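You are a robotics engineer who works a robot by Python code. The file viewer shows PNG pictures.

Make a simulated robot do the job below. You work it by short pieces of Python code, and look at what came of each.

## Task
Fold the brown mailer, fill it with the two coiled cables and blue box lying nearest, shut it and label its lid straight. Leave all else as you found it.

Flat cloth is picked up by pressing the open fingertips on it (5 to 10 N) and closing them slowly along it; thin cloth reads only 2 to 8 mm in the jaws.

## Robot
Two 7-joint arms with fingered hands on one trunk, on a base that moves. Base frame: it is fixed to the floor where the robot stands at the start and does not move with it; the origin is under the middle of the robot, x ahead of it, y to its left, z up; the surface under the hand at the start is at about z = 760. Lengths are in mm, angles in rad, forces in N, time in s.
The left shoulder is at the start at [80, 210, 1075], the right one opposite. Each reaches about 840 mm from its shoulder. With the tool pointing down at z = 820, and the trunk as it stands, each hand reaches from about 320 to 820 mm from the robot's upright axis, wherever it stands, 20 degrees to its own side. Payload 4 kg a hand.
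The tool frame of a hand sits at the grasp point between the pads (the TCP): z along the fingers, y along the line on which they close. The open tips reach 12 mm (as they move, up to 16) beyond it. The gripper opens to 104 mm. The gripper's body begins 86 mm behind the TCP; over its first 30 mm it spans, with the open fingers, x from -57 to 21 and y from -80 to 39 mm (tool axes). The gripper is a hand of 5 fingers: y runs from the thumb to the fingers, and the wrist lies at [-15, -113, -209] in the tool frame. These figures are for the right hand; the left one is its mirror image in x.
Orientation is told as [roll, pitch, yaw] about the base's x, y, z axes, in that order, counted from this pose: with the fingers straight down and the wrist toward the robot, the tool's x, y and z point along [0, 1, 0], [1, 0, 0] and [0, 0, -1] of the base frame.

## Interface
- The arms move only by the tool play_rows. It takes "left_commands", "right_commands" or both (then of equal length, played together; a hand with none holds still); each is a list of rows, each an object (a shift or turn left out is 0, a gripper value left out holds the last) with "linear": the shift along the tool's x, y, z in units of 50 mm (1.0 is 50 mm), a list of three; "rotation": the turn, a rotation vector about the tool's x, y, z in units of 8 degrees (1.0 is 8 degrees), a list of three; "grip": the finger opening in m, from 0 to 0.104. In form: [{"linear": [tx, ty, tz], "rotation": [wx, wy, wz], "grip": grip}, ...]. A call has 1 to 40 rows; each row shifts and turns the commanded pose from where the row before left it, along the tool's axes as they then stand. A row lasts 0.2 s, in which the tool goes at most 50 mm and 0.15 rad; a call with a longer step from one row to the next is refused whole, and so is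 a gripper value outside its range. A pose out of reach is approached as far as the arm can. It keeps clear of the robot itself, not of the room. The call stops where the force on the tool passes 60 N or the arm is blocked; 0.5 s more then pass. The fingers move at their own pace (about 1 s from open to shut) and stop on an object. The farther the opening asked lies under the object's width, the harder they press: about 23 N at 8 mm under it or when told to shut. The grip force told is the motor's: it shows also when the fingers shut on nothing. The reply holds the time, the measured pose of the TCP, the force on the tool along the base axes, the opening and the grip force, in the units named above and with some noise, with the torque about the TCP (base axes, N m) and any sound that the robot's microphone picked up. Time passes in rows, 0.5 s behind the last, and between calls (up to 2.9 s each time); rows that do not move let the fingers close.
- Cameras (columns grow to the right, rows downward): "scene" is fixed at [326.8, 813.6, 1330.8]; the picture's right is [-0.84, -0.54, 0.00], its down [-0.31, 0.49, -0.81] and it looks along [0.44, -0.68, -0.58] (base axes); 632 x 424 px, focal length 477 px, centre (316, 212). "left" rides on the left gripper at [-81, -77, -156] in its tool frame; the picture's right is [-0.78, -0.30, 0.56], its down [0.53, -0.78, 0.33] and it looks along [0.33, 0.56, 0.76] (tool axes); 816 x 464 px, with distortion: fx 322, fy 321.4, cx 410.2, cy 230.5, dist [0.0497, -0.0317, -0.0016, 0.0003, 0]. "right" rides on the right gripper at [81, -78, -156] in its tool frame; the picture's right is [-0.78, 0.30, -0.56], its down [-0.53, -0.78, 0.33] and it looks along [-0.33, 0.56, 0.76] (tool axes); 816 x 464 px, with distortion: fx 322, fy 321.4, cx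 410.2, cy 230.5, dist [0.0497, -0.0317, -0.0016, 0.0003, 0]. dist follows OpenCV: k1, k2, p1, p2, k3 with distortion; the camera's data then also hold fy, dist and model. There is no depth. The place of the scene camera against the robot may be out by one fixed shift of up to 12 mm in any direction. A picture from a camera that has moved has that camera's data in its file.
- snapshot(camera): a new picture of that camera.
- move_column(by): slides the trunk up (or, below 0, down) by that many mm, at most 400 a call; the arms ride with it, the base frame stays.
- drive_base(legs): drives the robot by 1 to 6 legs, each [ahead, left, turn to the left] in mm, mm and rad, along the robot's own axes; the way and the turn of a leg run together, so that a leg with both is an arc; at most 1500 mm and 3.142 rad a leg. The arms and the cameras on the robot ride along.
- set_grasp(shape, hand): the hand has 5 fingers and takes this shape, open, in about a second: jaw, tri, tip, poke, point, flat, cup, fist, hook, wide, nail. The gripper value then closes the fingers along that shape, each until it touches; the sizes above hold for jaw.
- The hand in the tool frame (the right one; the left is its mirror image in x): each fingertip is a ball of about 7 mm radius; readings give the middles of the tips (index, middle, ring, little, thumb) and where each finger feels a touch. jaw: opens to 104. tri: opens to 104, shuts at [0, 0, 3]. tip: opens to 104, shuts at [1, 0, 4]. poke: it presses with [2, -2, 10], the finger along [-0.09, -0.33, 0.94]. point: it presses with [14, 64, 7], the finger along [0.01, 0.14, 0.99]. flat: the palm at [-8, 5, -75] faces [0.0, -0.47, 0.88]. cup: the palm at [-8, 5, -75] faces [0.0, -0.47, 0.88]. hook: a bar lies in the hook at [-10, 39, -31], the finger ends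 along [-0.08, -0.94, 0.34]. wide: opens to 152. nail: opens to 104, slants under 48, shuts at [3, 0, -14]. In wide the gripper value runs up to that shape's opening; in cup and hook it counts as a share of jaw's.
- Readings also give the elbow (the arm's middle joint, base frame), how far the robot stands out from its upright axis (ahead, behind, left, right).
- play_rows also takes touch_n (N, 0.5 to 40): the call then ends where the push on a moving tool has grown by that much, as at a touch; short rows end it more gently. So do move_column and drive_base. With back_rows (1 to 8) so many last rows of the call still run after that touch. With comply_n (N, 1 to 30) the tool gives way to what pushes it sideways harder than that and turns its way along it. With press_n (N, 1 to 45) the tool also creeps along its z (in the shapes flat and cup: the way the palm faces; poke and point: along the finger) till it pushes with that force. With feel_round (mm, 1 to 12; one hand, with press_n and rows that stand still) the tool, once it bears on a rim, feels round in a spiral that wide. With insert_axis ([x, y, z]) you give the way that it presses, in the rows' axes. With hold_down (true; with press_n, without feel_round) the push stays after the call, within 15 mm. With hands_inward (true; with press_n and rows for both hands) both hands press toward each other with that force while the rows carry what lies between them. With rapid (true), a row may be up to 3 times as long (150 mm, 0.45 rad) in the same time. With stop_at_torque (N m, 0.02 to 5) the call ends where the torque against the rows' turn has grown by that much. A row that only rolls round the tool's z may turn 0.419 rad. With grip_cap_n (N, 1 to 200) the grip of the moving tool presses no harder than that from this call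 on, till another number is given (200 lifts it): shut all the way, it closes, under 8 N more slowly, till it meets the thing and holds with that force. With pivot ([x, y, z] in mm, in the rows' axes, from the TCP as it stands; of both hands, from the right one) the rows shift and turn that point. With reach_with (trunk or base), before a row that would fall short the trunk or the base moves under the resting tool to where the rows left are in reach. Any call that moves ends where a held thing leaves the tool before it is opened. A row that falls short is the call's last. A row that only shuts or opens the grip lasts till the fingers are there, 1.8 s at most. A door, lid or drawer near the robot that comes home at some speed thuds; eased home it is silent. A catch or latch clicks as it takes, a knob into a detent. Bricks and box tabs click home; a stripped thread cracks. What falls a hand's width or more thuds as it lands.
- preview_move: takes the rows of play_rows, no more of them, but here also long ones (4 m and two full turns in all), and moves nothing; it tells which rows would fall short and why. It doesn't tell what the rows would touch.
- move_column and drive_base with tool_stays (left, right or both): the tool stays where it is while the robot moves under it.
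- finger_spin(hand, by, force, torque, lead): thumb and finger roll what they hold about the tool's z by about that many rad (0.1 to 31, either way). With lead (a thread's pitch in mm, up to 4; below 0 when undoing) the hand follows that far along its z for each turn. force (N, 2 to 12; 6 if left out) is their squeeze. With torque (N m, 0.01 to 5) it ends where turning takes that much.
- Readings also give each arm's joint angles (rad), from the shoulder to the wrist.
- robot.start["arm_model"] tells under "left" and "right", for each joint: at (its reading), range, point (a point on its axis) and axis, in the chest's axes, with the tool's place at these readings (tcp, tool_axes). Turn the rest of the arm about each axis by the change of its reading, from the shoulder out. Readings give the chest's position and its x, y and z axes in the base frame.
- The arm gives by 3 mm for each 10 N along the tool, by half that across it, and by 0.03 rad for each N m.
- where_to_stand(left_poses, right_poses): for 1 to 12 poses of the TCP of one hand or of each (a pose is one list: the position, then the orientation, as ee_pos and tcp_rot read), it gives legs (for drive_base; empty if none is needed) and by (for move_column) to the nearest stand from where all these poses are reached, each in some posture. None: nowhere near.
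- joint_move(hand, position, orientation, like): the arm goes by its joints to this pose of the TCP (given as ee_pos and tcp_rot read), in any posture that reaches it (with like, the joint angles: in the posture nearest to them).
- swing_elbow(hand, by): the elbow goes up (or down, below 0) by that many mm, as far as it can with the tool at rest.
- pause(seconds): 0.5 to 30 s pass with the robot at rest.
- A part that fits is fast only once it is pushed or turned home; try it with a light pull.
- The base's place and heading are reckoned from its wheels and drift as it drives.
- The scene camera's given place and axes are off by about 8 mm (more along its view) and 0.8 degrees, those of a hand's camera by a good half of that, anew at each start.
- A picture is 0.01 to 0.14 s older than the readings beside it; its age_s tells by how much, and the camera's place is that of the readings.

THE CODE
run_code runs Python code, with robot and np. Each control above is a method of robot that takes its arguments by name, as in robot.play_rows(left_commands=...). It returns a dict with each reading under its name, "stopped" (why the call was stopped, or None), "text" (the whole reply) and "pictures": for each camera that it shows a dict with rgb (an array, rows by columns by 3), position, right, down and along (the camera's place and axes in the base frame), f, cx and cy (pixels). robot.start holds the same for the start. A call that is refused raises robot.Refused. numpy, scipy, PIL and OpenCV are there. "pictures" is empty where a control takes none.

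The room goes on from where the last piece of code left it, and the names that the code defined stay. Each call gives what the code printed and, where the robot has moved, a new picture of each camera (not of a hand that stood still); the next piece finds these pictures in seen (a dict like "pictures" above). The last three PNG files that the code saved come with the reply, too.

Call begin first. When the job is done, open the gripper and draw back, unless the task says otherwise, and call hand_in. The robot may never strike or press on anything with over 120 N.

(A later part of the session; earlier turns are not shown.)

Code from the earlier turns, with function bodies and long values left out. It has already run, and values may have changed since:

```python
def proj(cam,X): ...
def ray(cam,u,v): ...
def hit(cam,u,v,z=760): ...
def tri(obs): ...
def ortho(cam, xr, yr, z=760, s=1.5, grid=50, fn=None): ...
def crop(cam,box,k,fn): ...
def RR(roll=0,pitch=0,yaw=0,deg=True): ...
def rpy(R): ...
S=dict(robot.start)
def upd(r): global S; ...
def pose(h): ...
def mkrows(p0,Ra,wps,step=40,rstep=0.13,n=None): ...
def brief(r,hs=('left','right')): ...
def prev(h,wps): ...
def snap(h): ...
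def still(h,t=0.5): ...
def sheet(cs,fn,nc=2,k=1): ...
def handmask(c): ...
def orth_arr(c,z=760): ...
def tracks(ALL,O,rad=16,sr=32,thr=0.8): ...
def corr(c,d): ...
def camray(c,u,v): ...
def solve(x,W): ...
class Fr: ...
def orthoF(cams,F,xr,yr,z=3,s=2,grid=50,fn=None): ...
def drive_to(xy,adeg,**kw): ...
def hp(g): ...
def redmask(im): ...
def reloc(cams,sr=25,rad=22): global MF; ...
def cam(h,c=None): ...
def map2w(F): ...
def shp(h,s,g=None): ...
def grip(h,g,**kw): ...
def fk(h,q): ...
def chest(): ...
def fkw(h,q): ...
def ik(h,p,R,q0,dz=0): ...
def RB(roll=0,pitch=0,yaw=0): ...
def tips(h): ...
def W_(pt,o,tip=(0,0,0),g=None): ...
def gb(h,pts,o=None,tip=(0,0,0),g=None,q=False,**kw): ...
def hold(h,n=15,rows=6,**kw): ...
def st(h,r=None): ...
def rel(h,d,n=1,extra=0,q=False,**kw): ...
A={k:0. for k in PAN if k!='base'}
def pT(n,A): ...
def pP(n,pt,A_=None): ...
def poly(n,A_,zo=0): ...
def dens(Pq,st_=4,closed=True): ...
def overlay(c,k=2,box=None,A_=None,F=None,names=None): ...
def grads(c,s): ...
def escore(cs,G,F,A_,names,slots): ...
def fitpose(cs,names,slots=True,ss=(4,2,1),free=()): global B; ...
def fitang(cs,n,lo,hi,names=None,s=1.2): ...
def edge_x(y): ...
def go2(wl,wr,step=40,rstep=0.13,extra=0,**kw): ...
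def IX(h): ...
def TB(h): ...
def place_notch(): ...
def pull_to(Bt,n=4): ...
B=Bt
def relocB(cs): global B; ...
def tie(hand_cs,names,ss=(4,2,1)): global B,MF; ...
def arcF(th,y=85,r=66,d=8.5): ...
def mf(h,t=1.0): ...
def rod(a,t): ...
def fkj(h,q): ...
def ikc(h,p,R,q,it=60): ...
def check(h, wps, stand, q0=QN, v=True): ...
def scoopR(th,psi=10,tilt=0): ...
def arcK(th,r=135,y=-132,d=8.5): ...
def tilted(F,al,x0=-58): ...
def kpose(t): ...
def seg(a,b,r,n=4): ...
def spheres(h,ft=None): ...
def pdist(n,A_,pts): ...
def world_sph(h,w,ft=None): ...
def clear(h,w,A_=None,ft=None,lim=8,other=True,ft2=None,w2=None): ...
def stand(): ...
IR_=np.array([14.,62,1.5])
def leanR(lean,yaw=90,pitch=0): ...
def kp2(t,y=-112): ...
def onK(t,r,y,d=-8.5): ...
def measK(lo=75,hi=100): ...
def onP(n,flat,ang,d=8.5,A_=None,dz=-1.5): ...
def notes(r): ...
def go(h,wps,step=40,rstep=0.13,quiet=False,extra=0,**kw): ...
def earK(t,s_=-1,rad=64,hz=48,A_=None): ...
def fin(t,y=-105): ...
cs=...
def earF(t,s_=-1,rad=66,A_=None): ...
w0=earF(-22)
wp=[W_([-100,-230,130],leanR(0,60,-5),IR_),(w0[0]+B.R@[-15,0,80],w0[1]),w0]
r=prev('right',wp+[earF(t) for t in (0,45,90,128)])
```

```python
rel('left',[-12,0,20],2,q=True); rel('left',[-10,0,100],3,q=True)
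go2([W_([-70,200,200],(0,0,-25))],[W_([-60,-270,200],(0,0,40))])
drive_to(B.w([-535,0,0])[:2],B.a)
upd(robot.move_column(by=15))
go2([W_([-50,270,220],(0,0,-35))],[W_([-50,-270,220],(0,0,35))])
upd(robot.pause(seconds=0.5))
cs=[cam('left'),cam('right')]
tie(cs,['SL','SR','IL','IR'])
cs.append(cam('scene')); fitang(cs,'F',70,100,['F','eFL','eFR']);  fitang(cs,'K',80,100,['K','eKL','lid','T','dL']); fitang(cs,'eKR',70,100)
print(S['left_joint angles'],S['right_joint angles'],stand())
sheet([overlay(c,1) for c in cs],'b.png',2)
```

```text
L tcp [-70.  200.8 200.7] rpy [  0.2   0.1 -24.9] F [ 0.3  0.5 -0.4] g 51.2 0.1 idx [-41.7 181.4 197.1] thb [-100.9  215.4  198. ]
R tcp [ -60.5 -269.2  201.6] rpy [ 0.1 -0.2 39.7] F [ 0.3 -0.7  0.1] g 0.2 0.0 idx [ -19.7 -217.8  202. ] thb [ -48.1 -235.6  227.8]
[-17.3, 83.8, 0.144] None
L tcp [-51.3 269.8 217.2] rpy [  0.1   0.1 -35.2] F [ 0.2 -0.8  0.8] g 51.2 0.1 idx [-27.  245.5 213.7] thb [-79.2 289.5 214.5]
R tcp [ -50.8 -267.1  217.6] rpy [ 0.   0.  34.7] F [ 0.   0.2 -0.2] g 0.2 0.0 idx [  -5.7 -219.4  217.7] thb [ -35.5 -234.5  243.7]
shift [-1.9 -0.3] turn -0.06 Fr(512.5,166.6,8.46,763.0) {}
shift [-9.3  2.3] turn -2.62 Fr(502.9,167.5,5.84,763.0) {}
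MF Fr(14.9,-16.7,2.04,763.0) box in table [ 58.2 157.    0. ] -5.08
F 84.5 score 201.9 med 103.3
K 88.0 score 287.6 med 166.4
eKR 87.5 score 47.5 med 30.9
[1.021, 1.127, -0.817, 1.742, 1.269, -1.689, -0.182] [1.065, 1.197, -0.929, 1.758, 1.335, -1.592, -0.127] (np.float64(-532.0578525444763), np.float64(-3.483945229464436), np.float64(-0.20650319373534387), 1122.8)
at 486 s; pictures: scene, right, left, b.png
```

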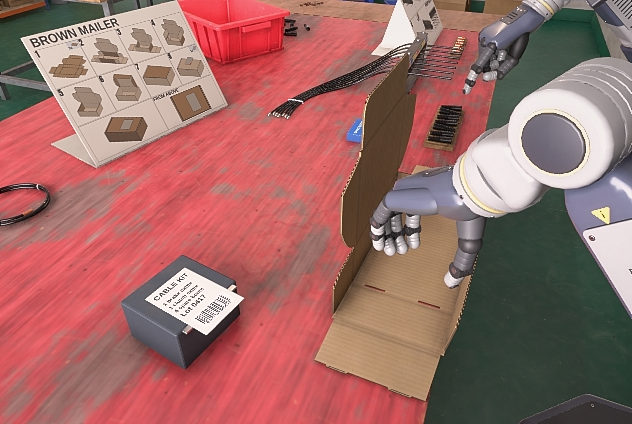

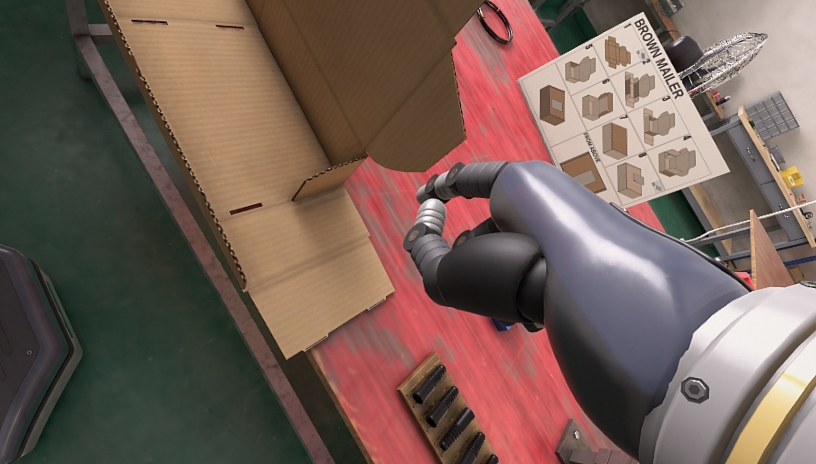

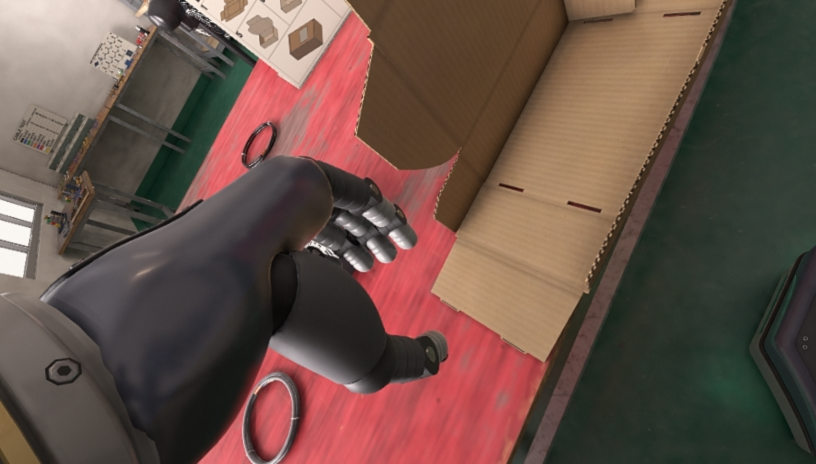

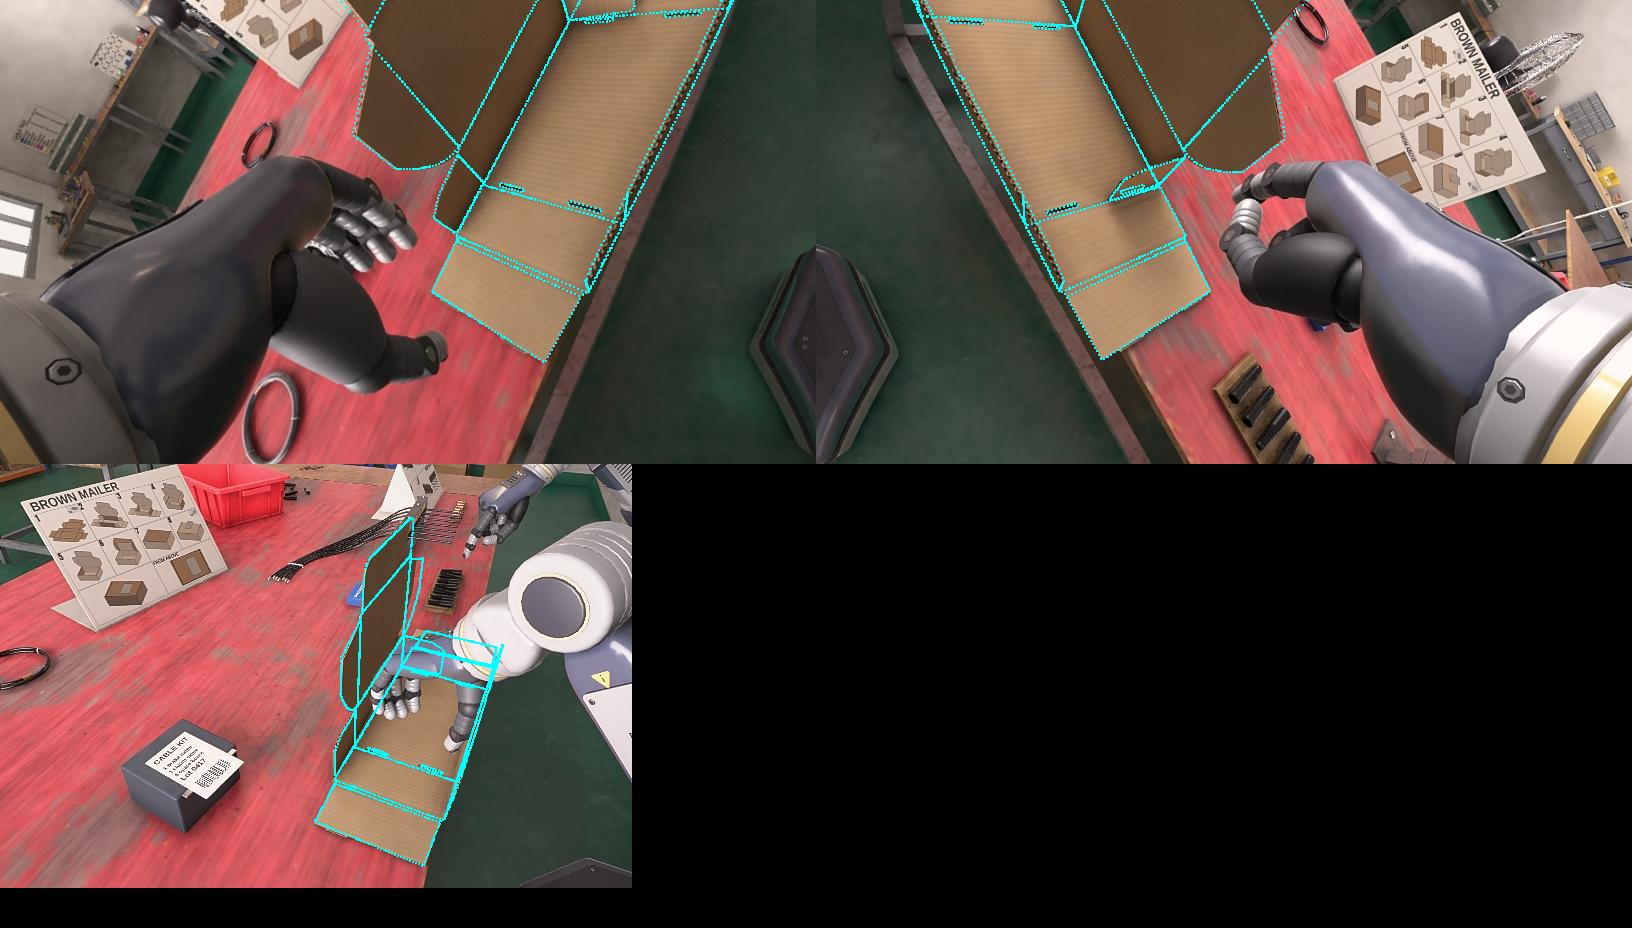

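```python
MF=Fr(-2.5,7.1,-0.58); A['F']=82.5; A['K']=89
tie(cs[:2],['SL','IL','K','eKL','lid','T','dL'],ss=(2,1))
grip('left',70)
gb('left',[-8,35,130],(0,0,-85),q=True); print(clear('left',W_([-8,35,14],(0,0,-85)),lim=5))
gb('left',[-8,35,22],(0,0,-85),q=True); gb('left',[-8,35,5],(0,0,-85),touch_n=4,step=4,q=True); hold('left',20)
A['F']=84
w0=earF(-22); wp=[W_([-100,-230,130],leanR(0,50,-5),IR_),(w0[0]+B.R@[-15,0,80],w0[1]),w0]
for t in (90,128): print(t,clear('right',earF(t),{'eFR':max(t,0)}))
r=prev('right',wp+[earF(t) for t in (0,45,90,128)])
if 'every row' in r['text']:
    r=go('right',wp,step=30); st('right')
    r=go('right',[earF(t) for t in (-5,5,15,25,35)],step=5,touch_n=5); st('right',r); print(mf('right',0.5))
    cs=[cam('left'),cam('right'),cam('scene')]; fitang(cs,'F',75,110,['F','eFL']); fitang(cs,'eFR',-5,50)
    sheet([overlay(c,1) for c in cs],'b.png',2)
```

```text
shift [ 0.3 -0. ] turn 0.1 Fr(512.8,166.6,8.55,763.0) {}
shift [-2.4  3.8] turn -0.99 Fr(509.8,170.0,7.56,763.0) {}
MF Fr(3.4,-5.2,0.41,763.0) box in table [ 65.5 158.2   0. ] -3.36
{'idxT-base': 1, 'midT-base': 0, 'ringT-base': 4, 'thbT-base': 1, 'idxT-table': 4, 'midT-table': 3, 'thbT-table': 4}
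L tcp [-8.3 35.  11.6] rpy [  0.3  -0.5 -84.6] F [-0.4  2.5 21.2] g 71.7 3.9 idx [-10.7  -7.4   6.5] thb [-12.4  77.9   8. ]
  > left_mean force: [0.14, 0.38, 16.95]
  > left_still pressing with: 20
  > left_touch: [[-9.9, 46.2, 11.7], [7.6, 42.4, 11.7], -, -, [-3.4, -47.3, 11.4]]
90 {'idx-eFR': -4, 'idxT-eFR': -2}
128 {'idx-eFR': -3, 'idxT-eFR': -1, 'ring-eKR': 6, 'lit-eKR': 7}
every row is in reach
right fingertips at the last pose, as now bent (base frame): [[497.0, 71.0, 811.0], [534.0, 2.0, 862.0], [551.0, 2.0, 867.0], [563.0, 4.0, 871.0], [500.0, 37.0, 834.0]]
R tcp [-146.8 -238.4   -6. ] rpy [ -9.2 -23.1  48.2] F [ 0.3 -0.  -0.3] g 0.2 0.1 idx [-116.9 -184.9   17.3] thb [-150.1 -209.2   27.3]
R tcp [ -74.5 -242.7    8.1] rpy [ -7.2 -17.1  58.4] F [-1.  -1.2  0.4] g 96.1 0.1 idx [ -54.  -185.5   25.3] thb [ -80.6 -212.3   39.9]
  > right_touch: [[9.5, 68.6, 5.2], -, -, -, -]
[-0.74 -0.56 -0.23]
F 88.5 score 103.6 med 45.2
eFR 35.5 score 39.7 med 25.9
at 501 s; pictures: scene, right, left, b.png
```

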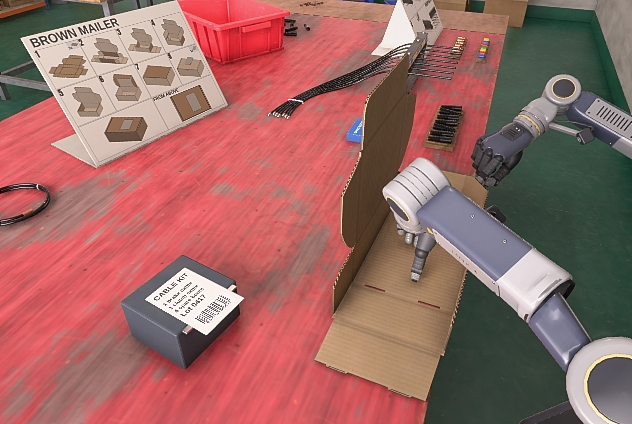

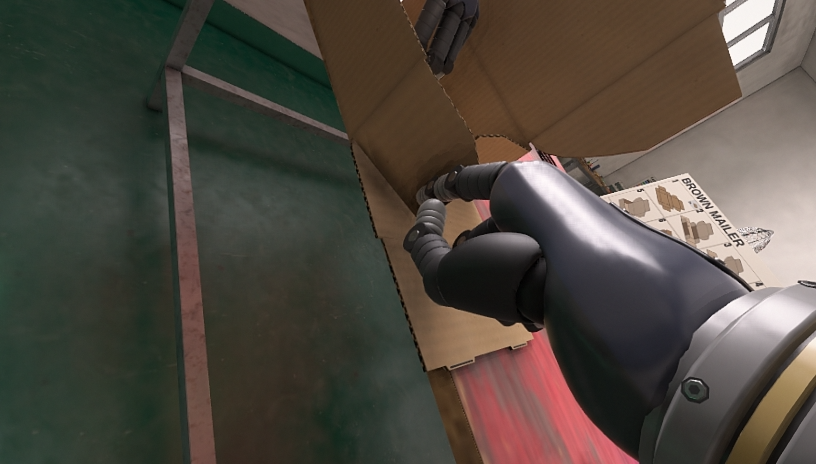

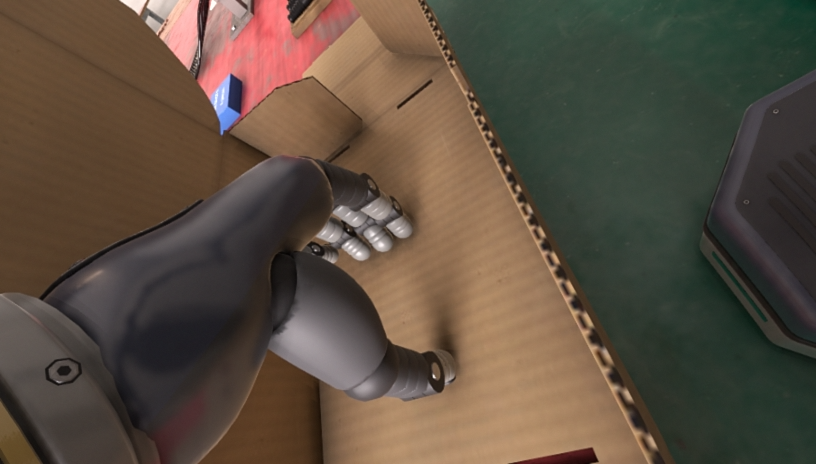

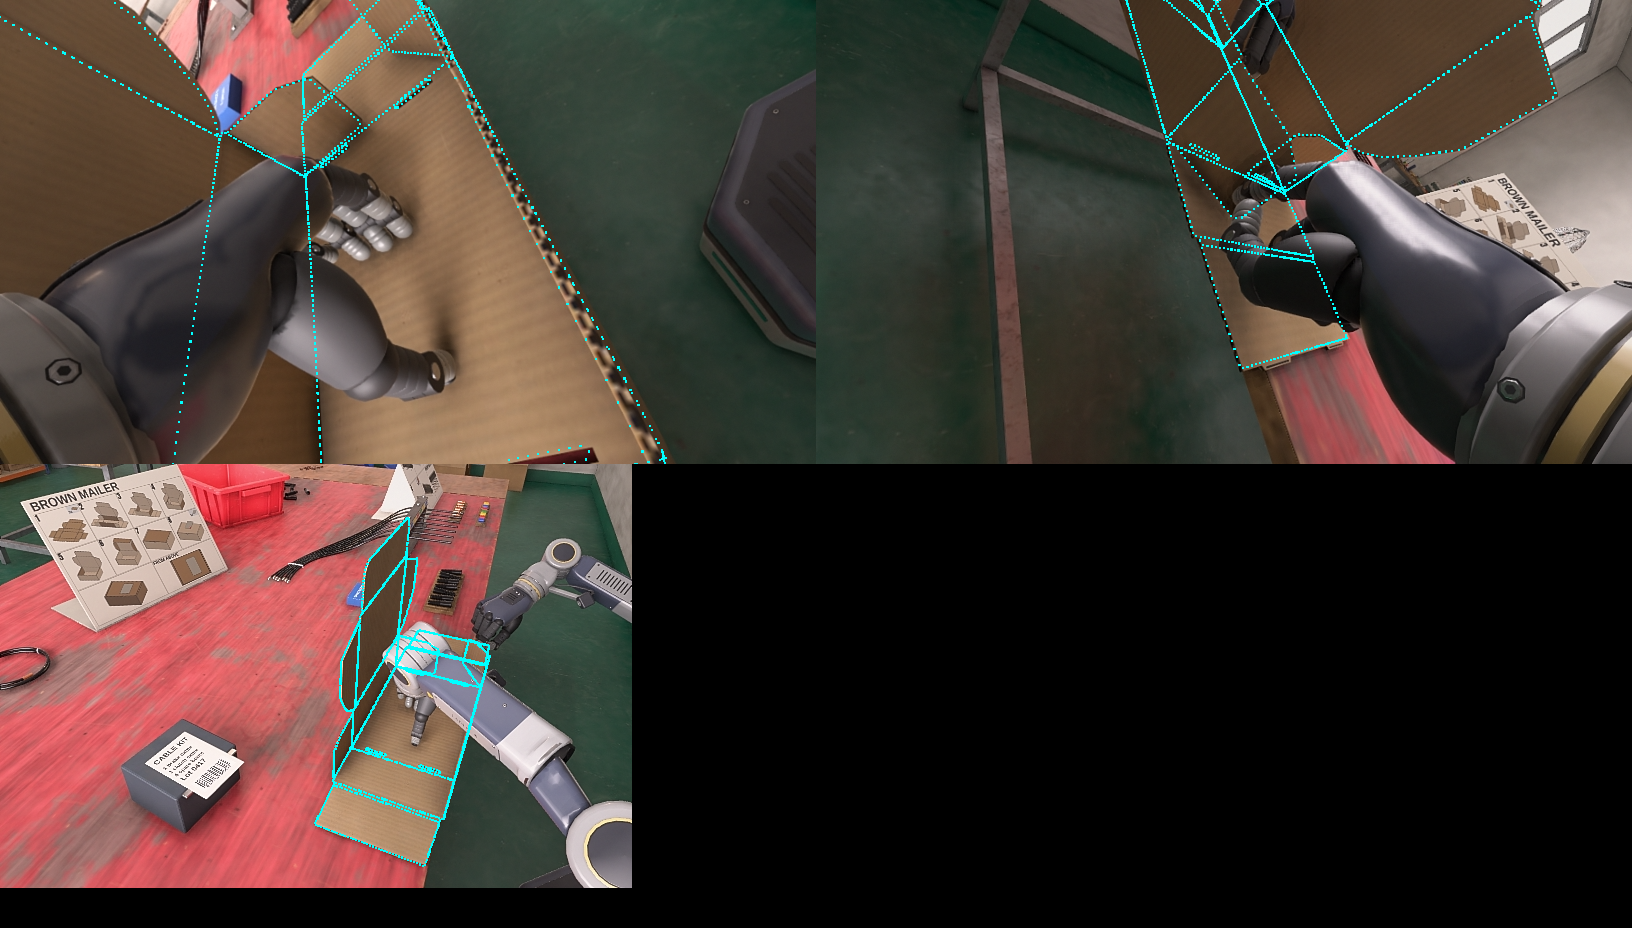

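```python
def earF(t,s_=-1,rad=66,A_=None):
    hz=np.interp(t,[0,40,100],[18,20,50])
    return W_(onP('eF'+('R' if s_<0 else 'L'),(-84.5-hz,s_*(125.3+rad)),t,A_=A_),leanR(np.interp(t,[0,60,100],[-12,-5,0]),-s_*np.interp(t,[0,50,100,135],[45,62,85,95]),np.interp(t,[0,50,135],[-15,-12,-5])),IR_*[-s_,1,1])
r=go('right',[earF(t) for t in (50,65,80,95,110,120,128)],step=6,touch_n=6); st('right',r); print(mf('right',0.5))
cs=[cam('left'),cam('right'),cam('scene')]; fitang(cs,'F',75,110,['F','eFL']); fitang(cs,'eFR',100,145)
sheet([overlay(c,1) for c in cs],'a.png',2)
r=go('right',[earF(t) for t in (115,100,85,70)],step=7); st('right',r)
rel('right',[0,-30,80],3,q=True); upd(robot.pause(seconds=0.5))
cs=[cam('left'),cam('right'),cam('scene')]; fitang(cs,'F',75,110,['F','eFL']); fitang(cs,'eFR',60,110); fitang(cs,'eKR',70,100)
sheet([overlay(c,1) for c in cs],'b.png',2)
```

```text
R tcp [ -12.6 -151.7   46.7] rpy [-0.2 -5.8 93.2] F [ 0.4 -0.9  1.4] g 0.1 0.1 idx [-29.7 -89.9  53.3] thb [ -32.2 -124.5   75.7]
  > right_touch: [[19.4, 69.0, 6.0], -, -, -, -]
[ 0.47 -0.2   0.24]
F 89.5 score 173.8 med 73.1
eFR 118.0 score 26.8 med 23.3
R tcp [ -30.7 -218.6   26.1] rpy [ -3.3 -11.4  72.1] F [ 0.1 -0.   0. ] g 0.1 0.0 idx [ -25.3 -156.1   37.3] thb [ -41.4 -188.3   56.8]
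F 89.5 score 131.5 med 59.2
eFR 86.0 score 25.2 med 22.2
eKR 87.0 score 53.5 med 43.6
at 513 s; pictures: scene, right, a.png, b.png
```

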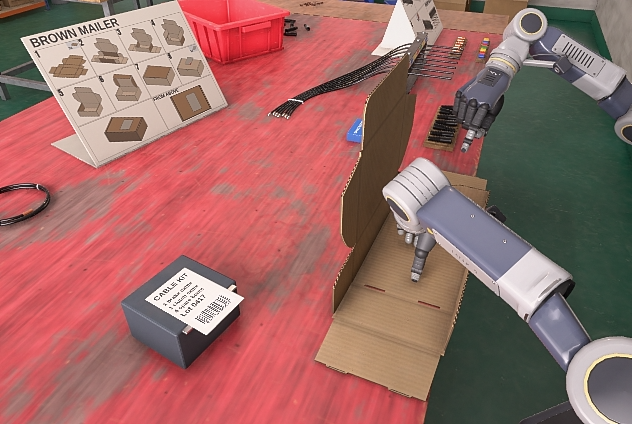

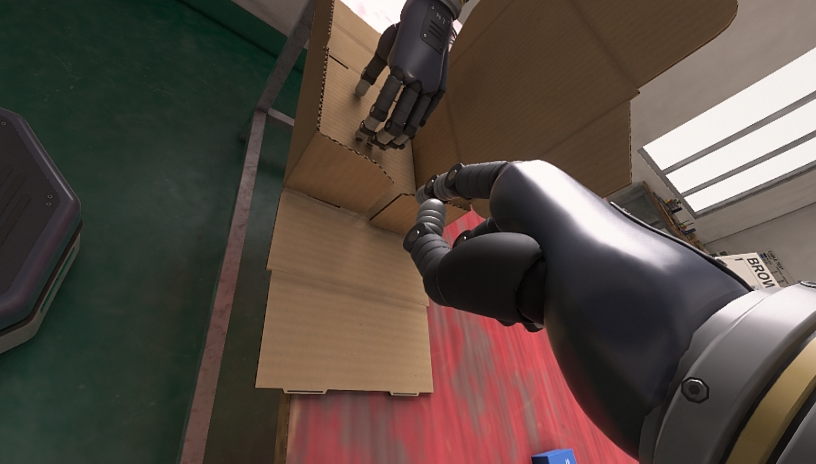

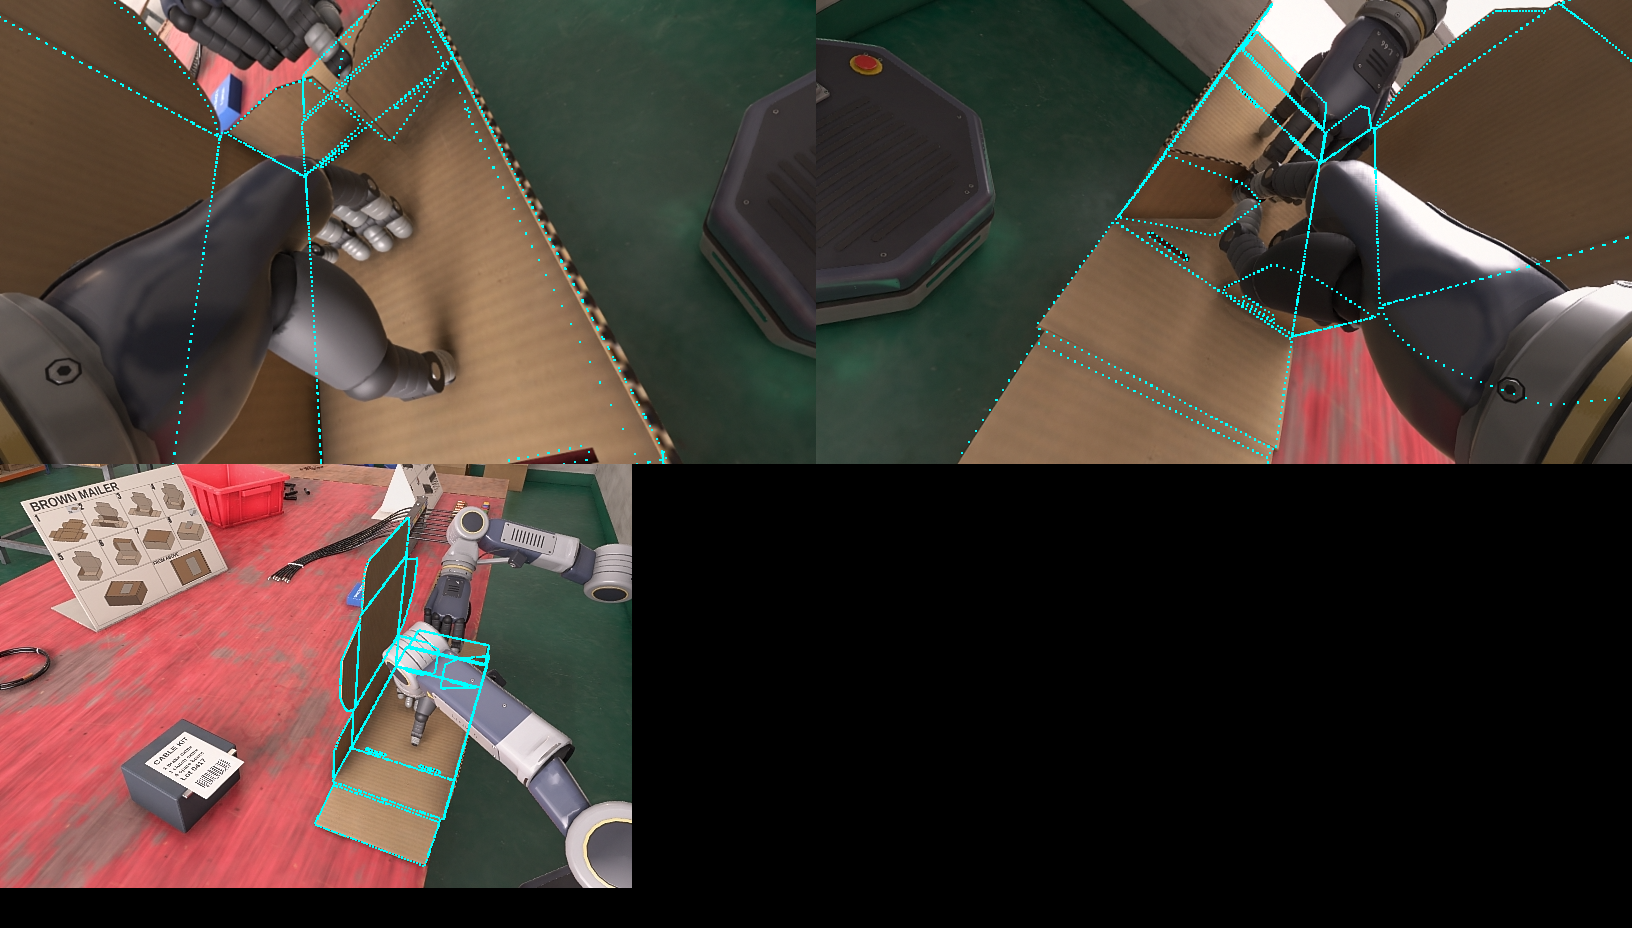

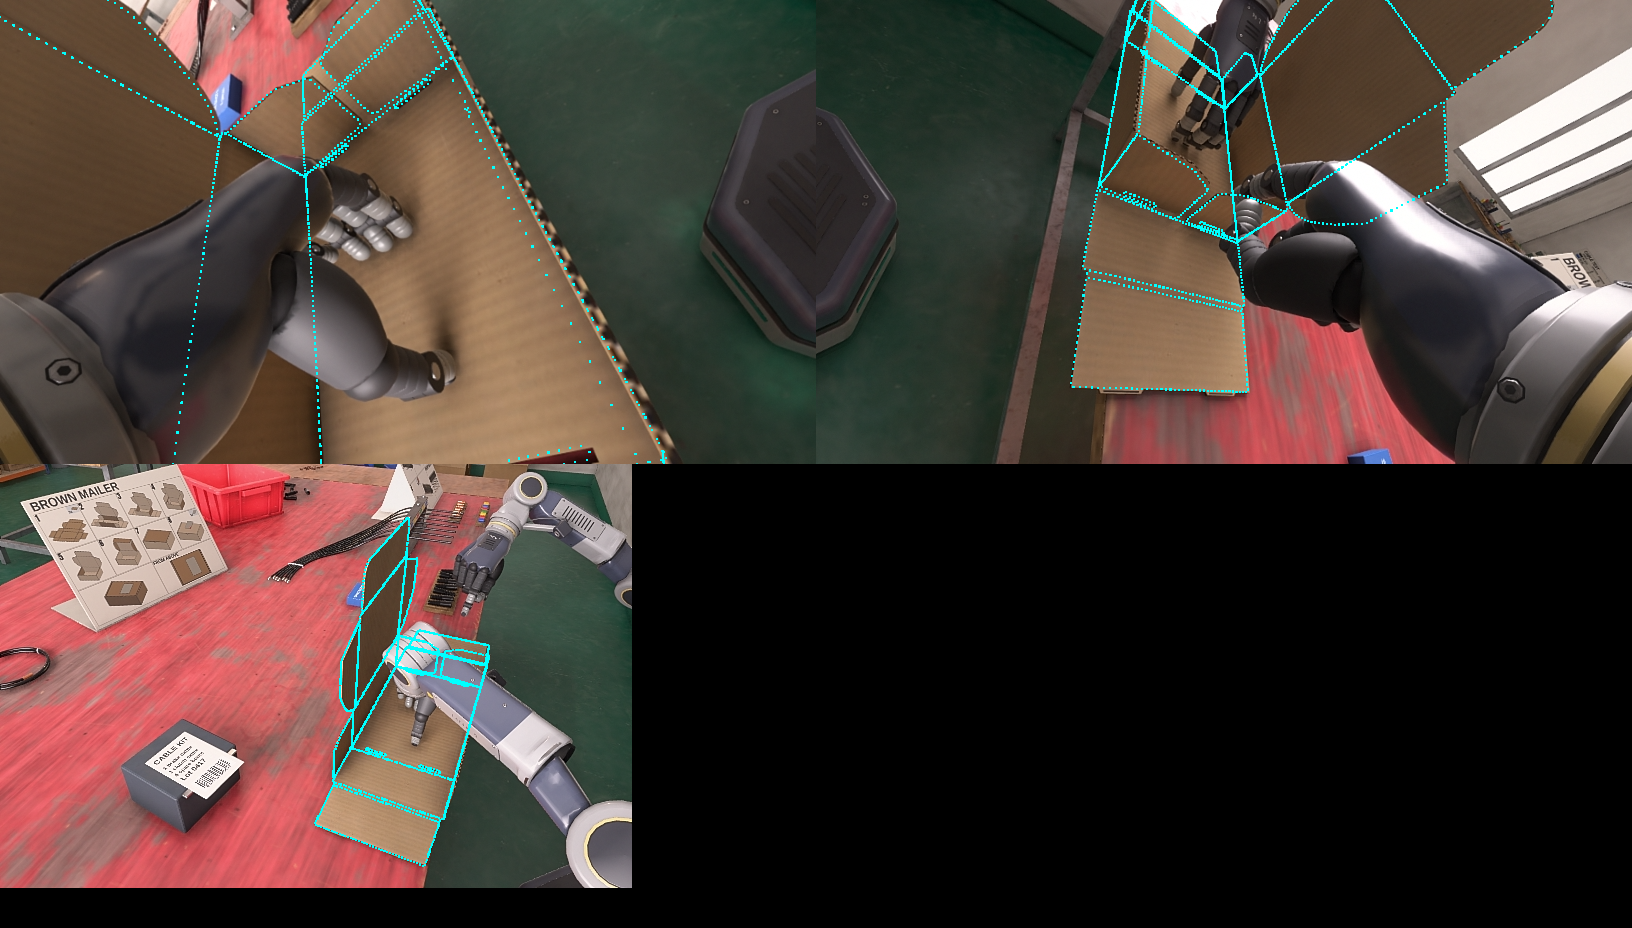

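```python
A['F']=88.5
Rp=RB(0,-45,45)
wp=[W_([0,-180,220],Rp,IR_),W_(onK(100,220,-100),Rp,IR_)]
for w in wp+[W_(onK(82,220,-100),Rp,IR_)]: print(clear('right',w))
r=go('right',wp,step=30)
r=go('right',[W_(onK(t,220,-100),Rp,IR_) for t in (90,82.5)],step=8,extra=3); st('right')
r=go('right',[W_(onK(100,220,-100),Rp,IR_),W_([-40,-270,200],RB(0,-10,60),IR_)],step=25)
rel('left',[0,0,12],2,q=True); grip('left',60)
gb('left',[-8,72,22],(0,0,-85),q=True); gb('left',[-8,72,5],(0,0,-85),touch_n=4,step=4,q=True); hold('left',22)
shp('right','nail',46); TR=TB('right')
cs=[cam('left'),cam('right'),cam('scene')]
fitang(cs,'K',78,100,['K','eKL','lid','T','dL']); fitpose(cs[:2],['SR','IR','K','lid','T'],ss=(2,1)); fitang(cs,'dR',-5,15)
orthoF(cs[1],B,(-150,150),(-400,-100),z=0,s=3,grid=25,fn='a.png')
sheet([overlay(c,1) for c in cs],'b.png',2)
```

```text
{}
{}
{'idx-lid': -5, 'thbT-lid': 7, 'idx-T': -3, 'idx-dR': 2, 'mid-dR': -6, 'ring-dR': -7, 'lit-dR': 0, 'thbT-dR': 3}
R tcp [  81.  -141.3  176.5] rpy [ -0.1 -45.   44.9] F [-0.1  0.3 -0.6] g 0.1 0.0 idx [ 102.3 -100.2  220.2] thb [  70.8 -126.1  216.9]
L tcp [-8.1 69.9 12.1] rpy [  0.2   0.  -85.2] F [-2.3  1.8 20.6] g 60.5 0.0 idx [-10.1  32.8   7.8] thb [-11.6 108.2   9.3]
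  > left_mean force: [-1.62, 0.18, 18.58]
  > left_still pressing with: 22
  > left_touch: [[-9.7, 38.9, 11.2], [9.3, 35.4, 11.9], -, -, [-3.6, -43.2, 11.9]]
right nail 46 [[1.2, 29.9, -13.7], [-8.8, -4.2, -47.4], [-24.2, -6.6, -55.0], [-36.3, -7.8, -61.3], [1.9, -29.6, -15.4]] 44.9
K 89.0 score 272.9 med 159.8
shift [ 0.1 -0.2] turn 0.0 Fr(513.0,166.4,8.56,763.0) {}
dR 4.0 score 76.6 med 51.7
at 530 s; pictures: scene, right, left, a.png, b.png
```

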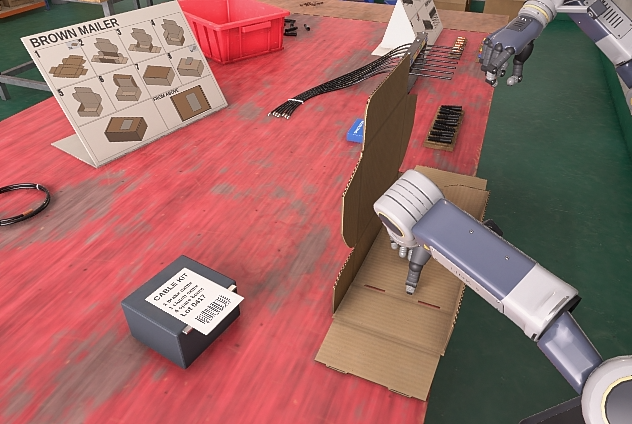

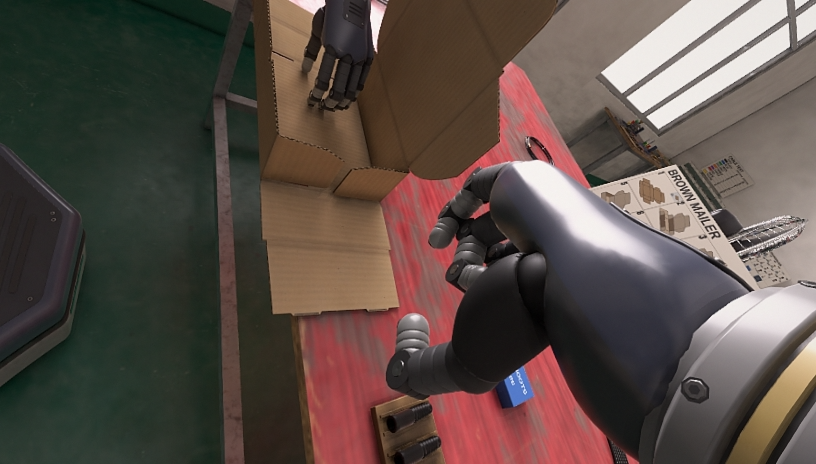

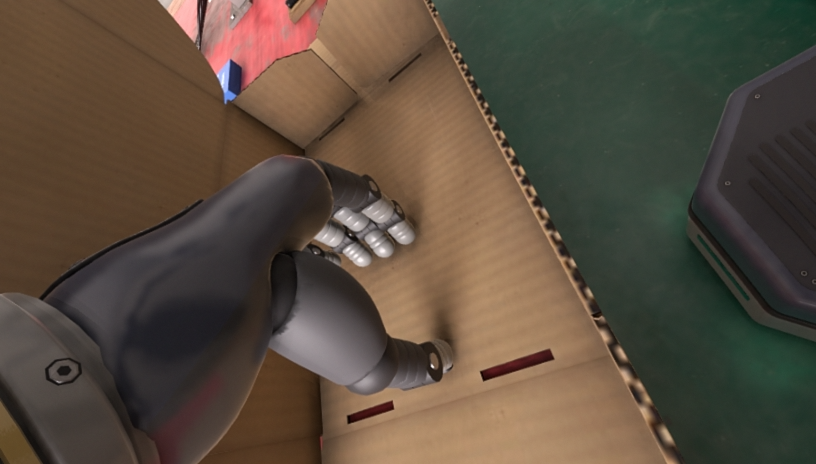

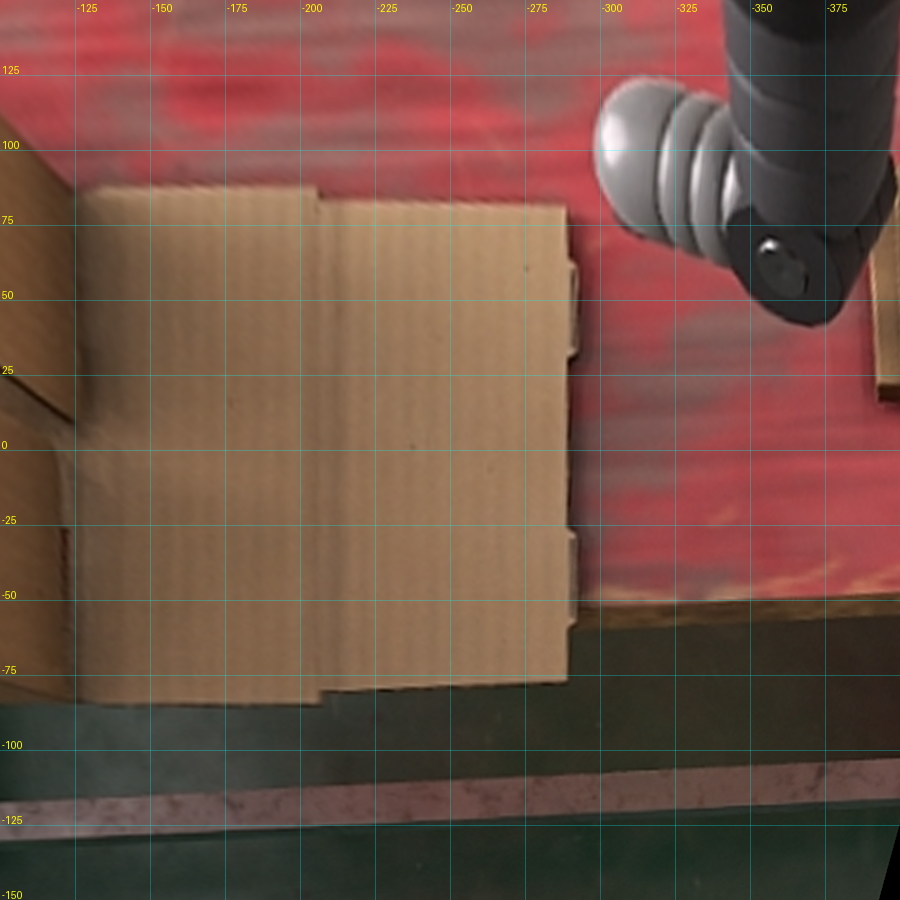

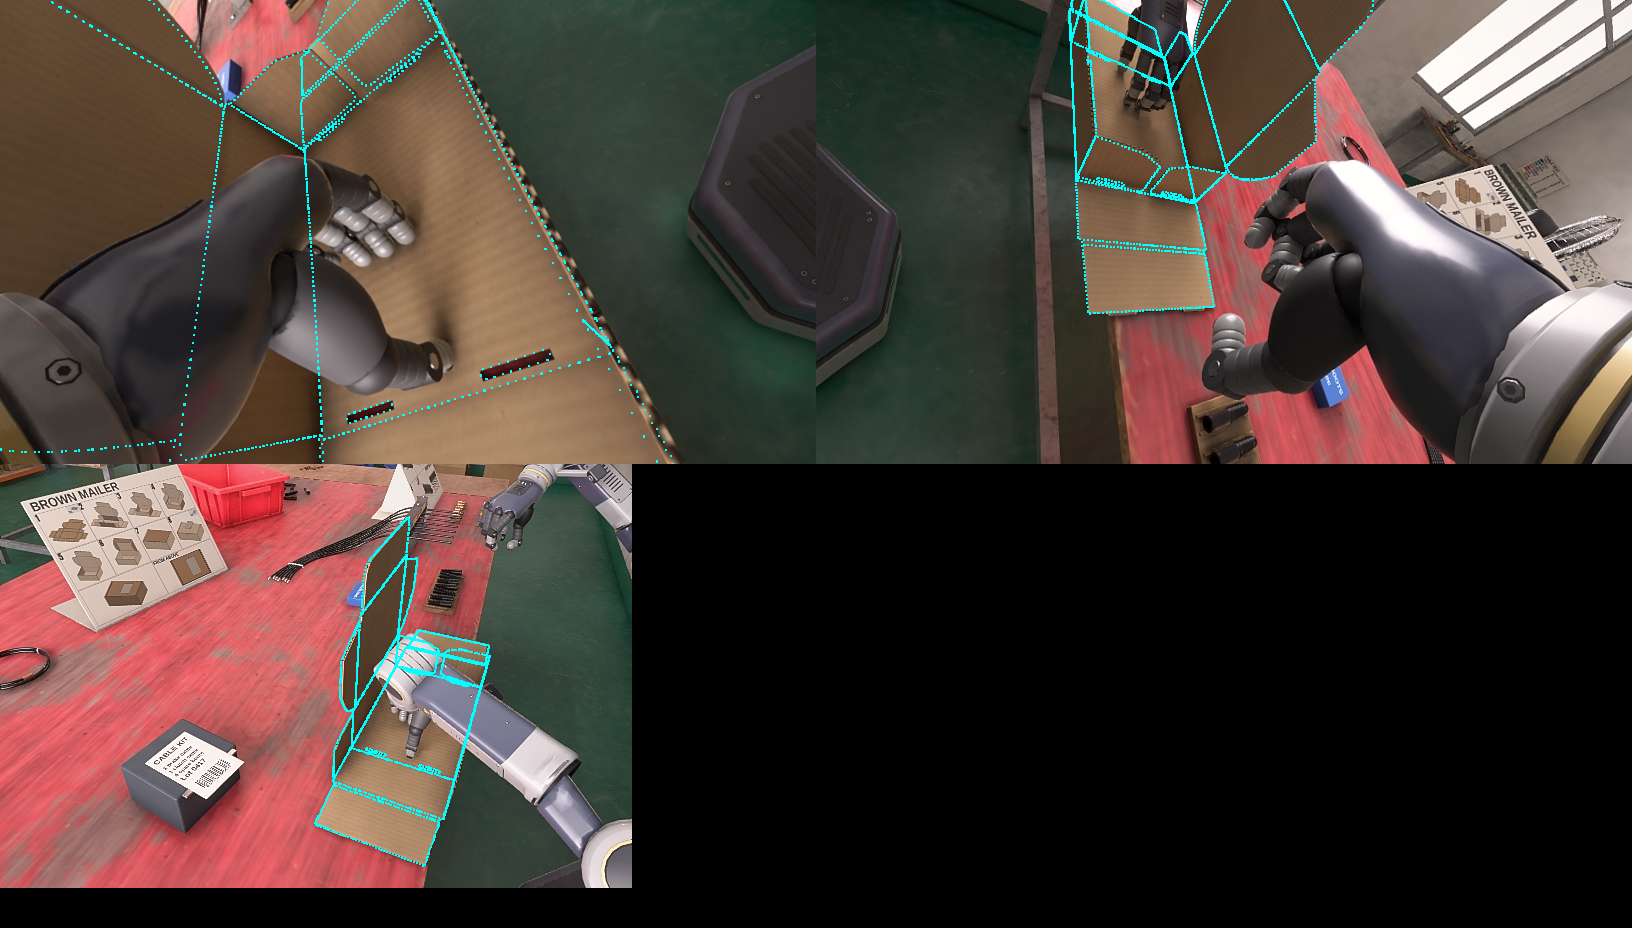

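```python
def sideA(th,ph,s_=-1):
    n='R' if s_<0 else 'L'; return {'S'+n:th,'b'+n:ph/2,'I'+n:ph/2}
def thumbS(th,ph,s_=-1,x=None,T=None):
    n='R' if s_<0 else 'L'; A2={**A,**sideA(th,ph,s_)}
    if x is None: x=np.interp(th,[8,70],[-67,-35])
    p=pP('I'+n,[x,s_*(279-np.interp(ph,[0,90],[0,4])),-8.5],A2)+[0,0,-1.5]
    return W_(p,RB(0,np.interp(th+ph,[0,90,130,190],[-27,-5,10,15]),-s_*np.interp(th,[0,60],[70,85])),TR*[-s_,1,1] if T is None else T)
path=[(0,0),(10,0),(20,0),(30,0),(40,0),(50,0),(60,0),(70,0),(80,0),(90,0),(90,15),(90,30),(90,45),(90,60),(90,75),(90,90),(90,100)]
for th,ph in path[::2]: print(th,ph,clear('right',thumbS(th,ph),sideA(th,ph)))
w0=thumbS(0,0); pre=[(w0[0]+B.R@[-8,-28,90],w0[1]),(w0[0]+B.R@[-8,-28,-5],w0[1]),(w0[0]+B.R@[0,0,-4],w0[1])]
for w in pre: print(clear('right',w))
r=prev('right',pre+[thumbS(*a) for a in path[::3]])
```

```text
0 0 {'idxT-IR': 7, 'thb-IR': 1, 'thbT-IR': 1}
20 0 {'thb-IR': 3, 'thbT-IR': 1}
40 0 {'thb-IR': 5, 'thbT-IR': 1}
60 0 {'thb-IR': 6, 'thbT-IR': 1}
80 0 {'thb-IR': 7, 'thbT-IR': 0}
90 15 {'thb-IR': 7, 'thbT-IR': 0}
90 45 {'thb-IR': 6, 'thbT-IR': -1}
90 75 {'thb-IR': 4, 'thbT-IR': -1, 'OTHER idx-palm': 2}
90 100 {'thb-IR': 1, 'thbT-IR': -1, 'OTHER idx-palm': -2}
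{}
{'idxT-IR': 2, 'idxT-table': 6}
{'idxT-IR': 3, 'thb-IR': 2, 'thbT-IR': 5, 'idxT-table': 6}
every row is in reach
right fingertips at the last pose, as now bent (base frame): [[484.0, 156.0, 838.0], [495.0, 132.0, 879.0], [511.0, 132.0, 887.0], [522.0, 134.0, 894.0], [487.0, 99.0, 854.0]]
at 530 s; pictures: scene
```

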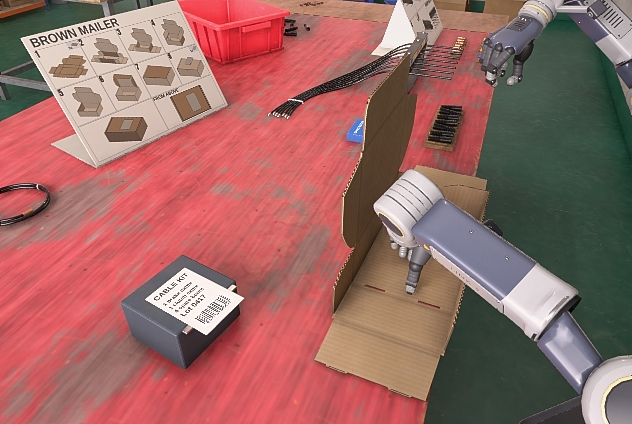

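```python
def thumbS(th,ph,s_=-1,x=None):
    n='R' if s_<0 else 'L'; A2={**A,**sideA(th,ph,s_)}
    if x is None: x=np.interp(th,[8,70],[-67,-35])
    p=pP('I'+n,[x,s_*(279-np.interp(ph,[0,90],[0,4])),-8.5],A2)+[0,0,-1.5]
    return W_(p,RB(0,np.interp(th+ph,[0,90,130,190],[-31,-5,10,15]),-s_*np.interp(th,[0,60],[70,85])),TR)
w0=thumbS(0,0); pre=[(w0[0]+B.R@[-8,-28,90],w0[1]),(w0[0]+B.R@[-8,-28,-4],w0[1])]
r=go('right',pre,step=25); st('right',r)
r=go('right',[(w0[0]+B.R@[0,0,-4],w0[1])],step=5,touch_n=4); st('right',r)
r=go('right',[thumbS(t,0) for t in (0,5,10,20,30,40,50)],step=8); st('right',r); print(mf('right',0.5))
cs=[cam('left'),cam('right'),cam('scene')]
fitang(cs,'SR',35,60,['SR','IR']); fitang(cs,'IR',-5,30)
sheet([overlay(c,1) for c in cs],'b.png',2)
```

```text
R tcp [ -62.6 -278.9  -10.7] rpy [  0.1 -31.1  69.9] F [ 0.1 -0.3  0. ] g 45.7 0.0 idx [ -57.4 -261.1   16.5] thb [ -75.8 -309.6  -12.8]
R tcp [ -53.6 -246.5  -10.6] rpy [  0.1 -31.1  69.9] F [-0.1 -0.5 -0.7] g 45.7 0.1 idx [ -48.4 -228.7   16.6] thb [ -66.8 -277.1  -12.7]
R tcp [ -40.2 -200.4  105.1] rpy [ -0.2 -16.2  82.7] F [ 0.9 -0.5 -0.6] g 46.3 0.1 idx [ -38.3 -175.5  126.6] thb [ -45.5 -233.5  109.9]
  > right_touch: [-, -, -, -, [2.7, -24.8, -16.1]]
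[ 0.13 -0.44 -0.84]
SR 47.5 score 110.9 med 94.2
IR 1.0 score 72.1 med 57.7
at 540 s; pictures: scene, right, b.png
```

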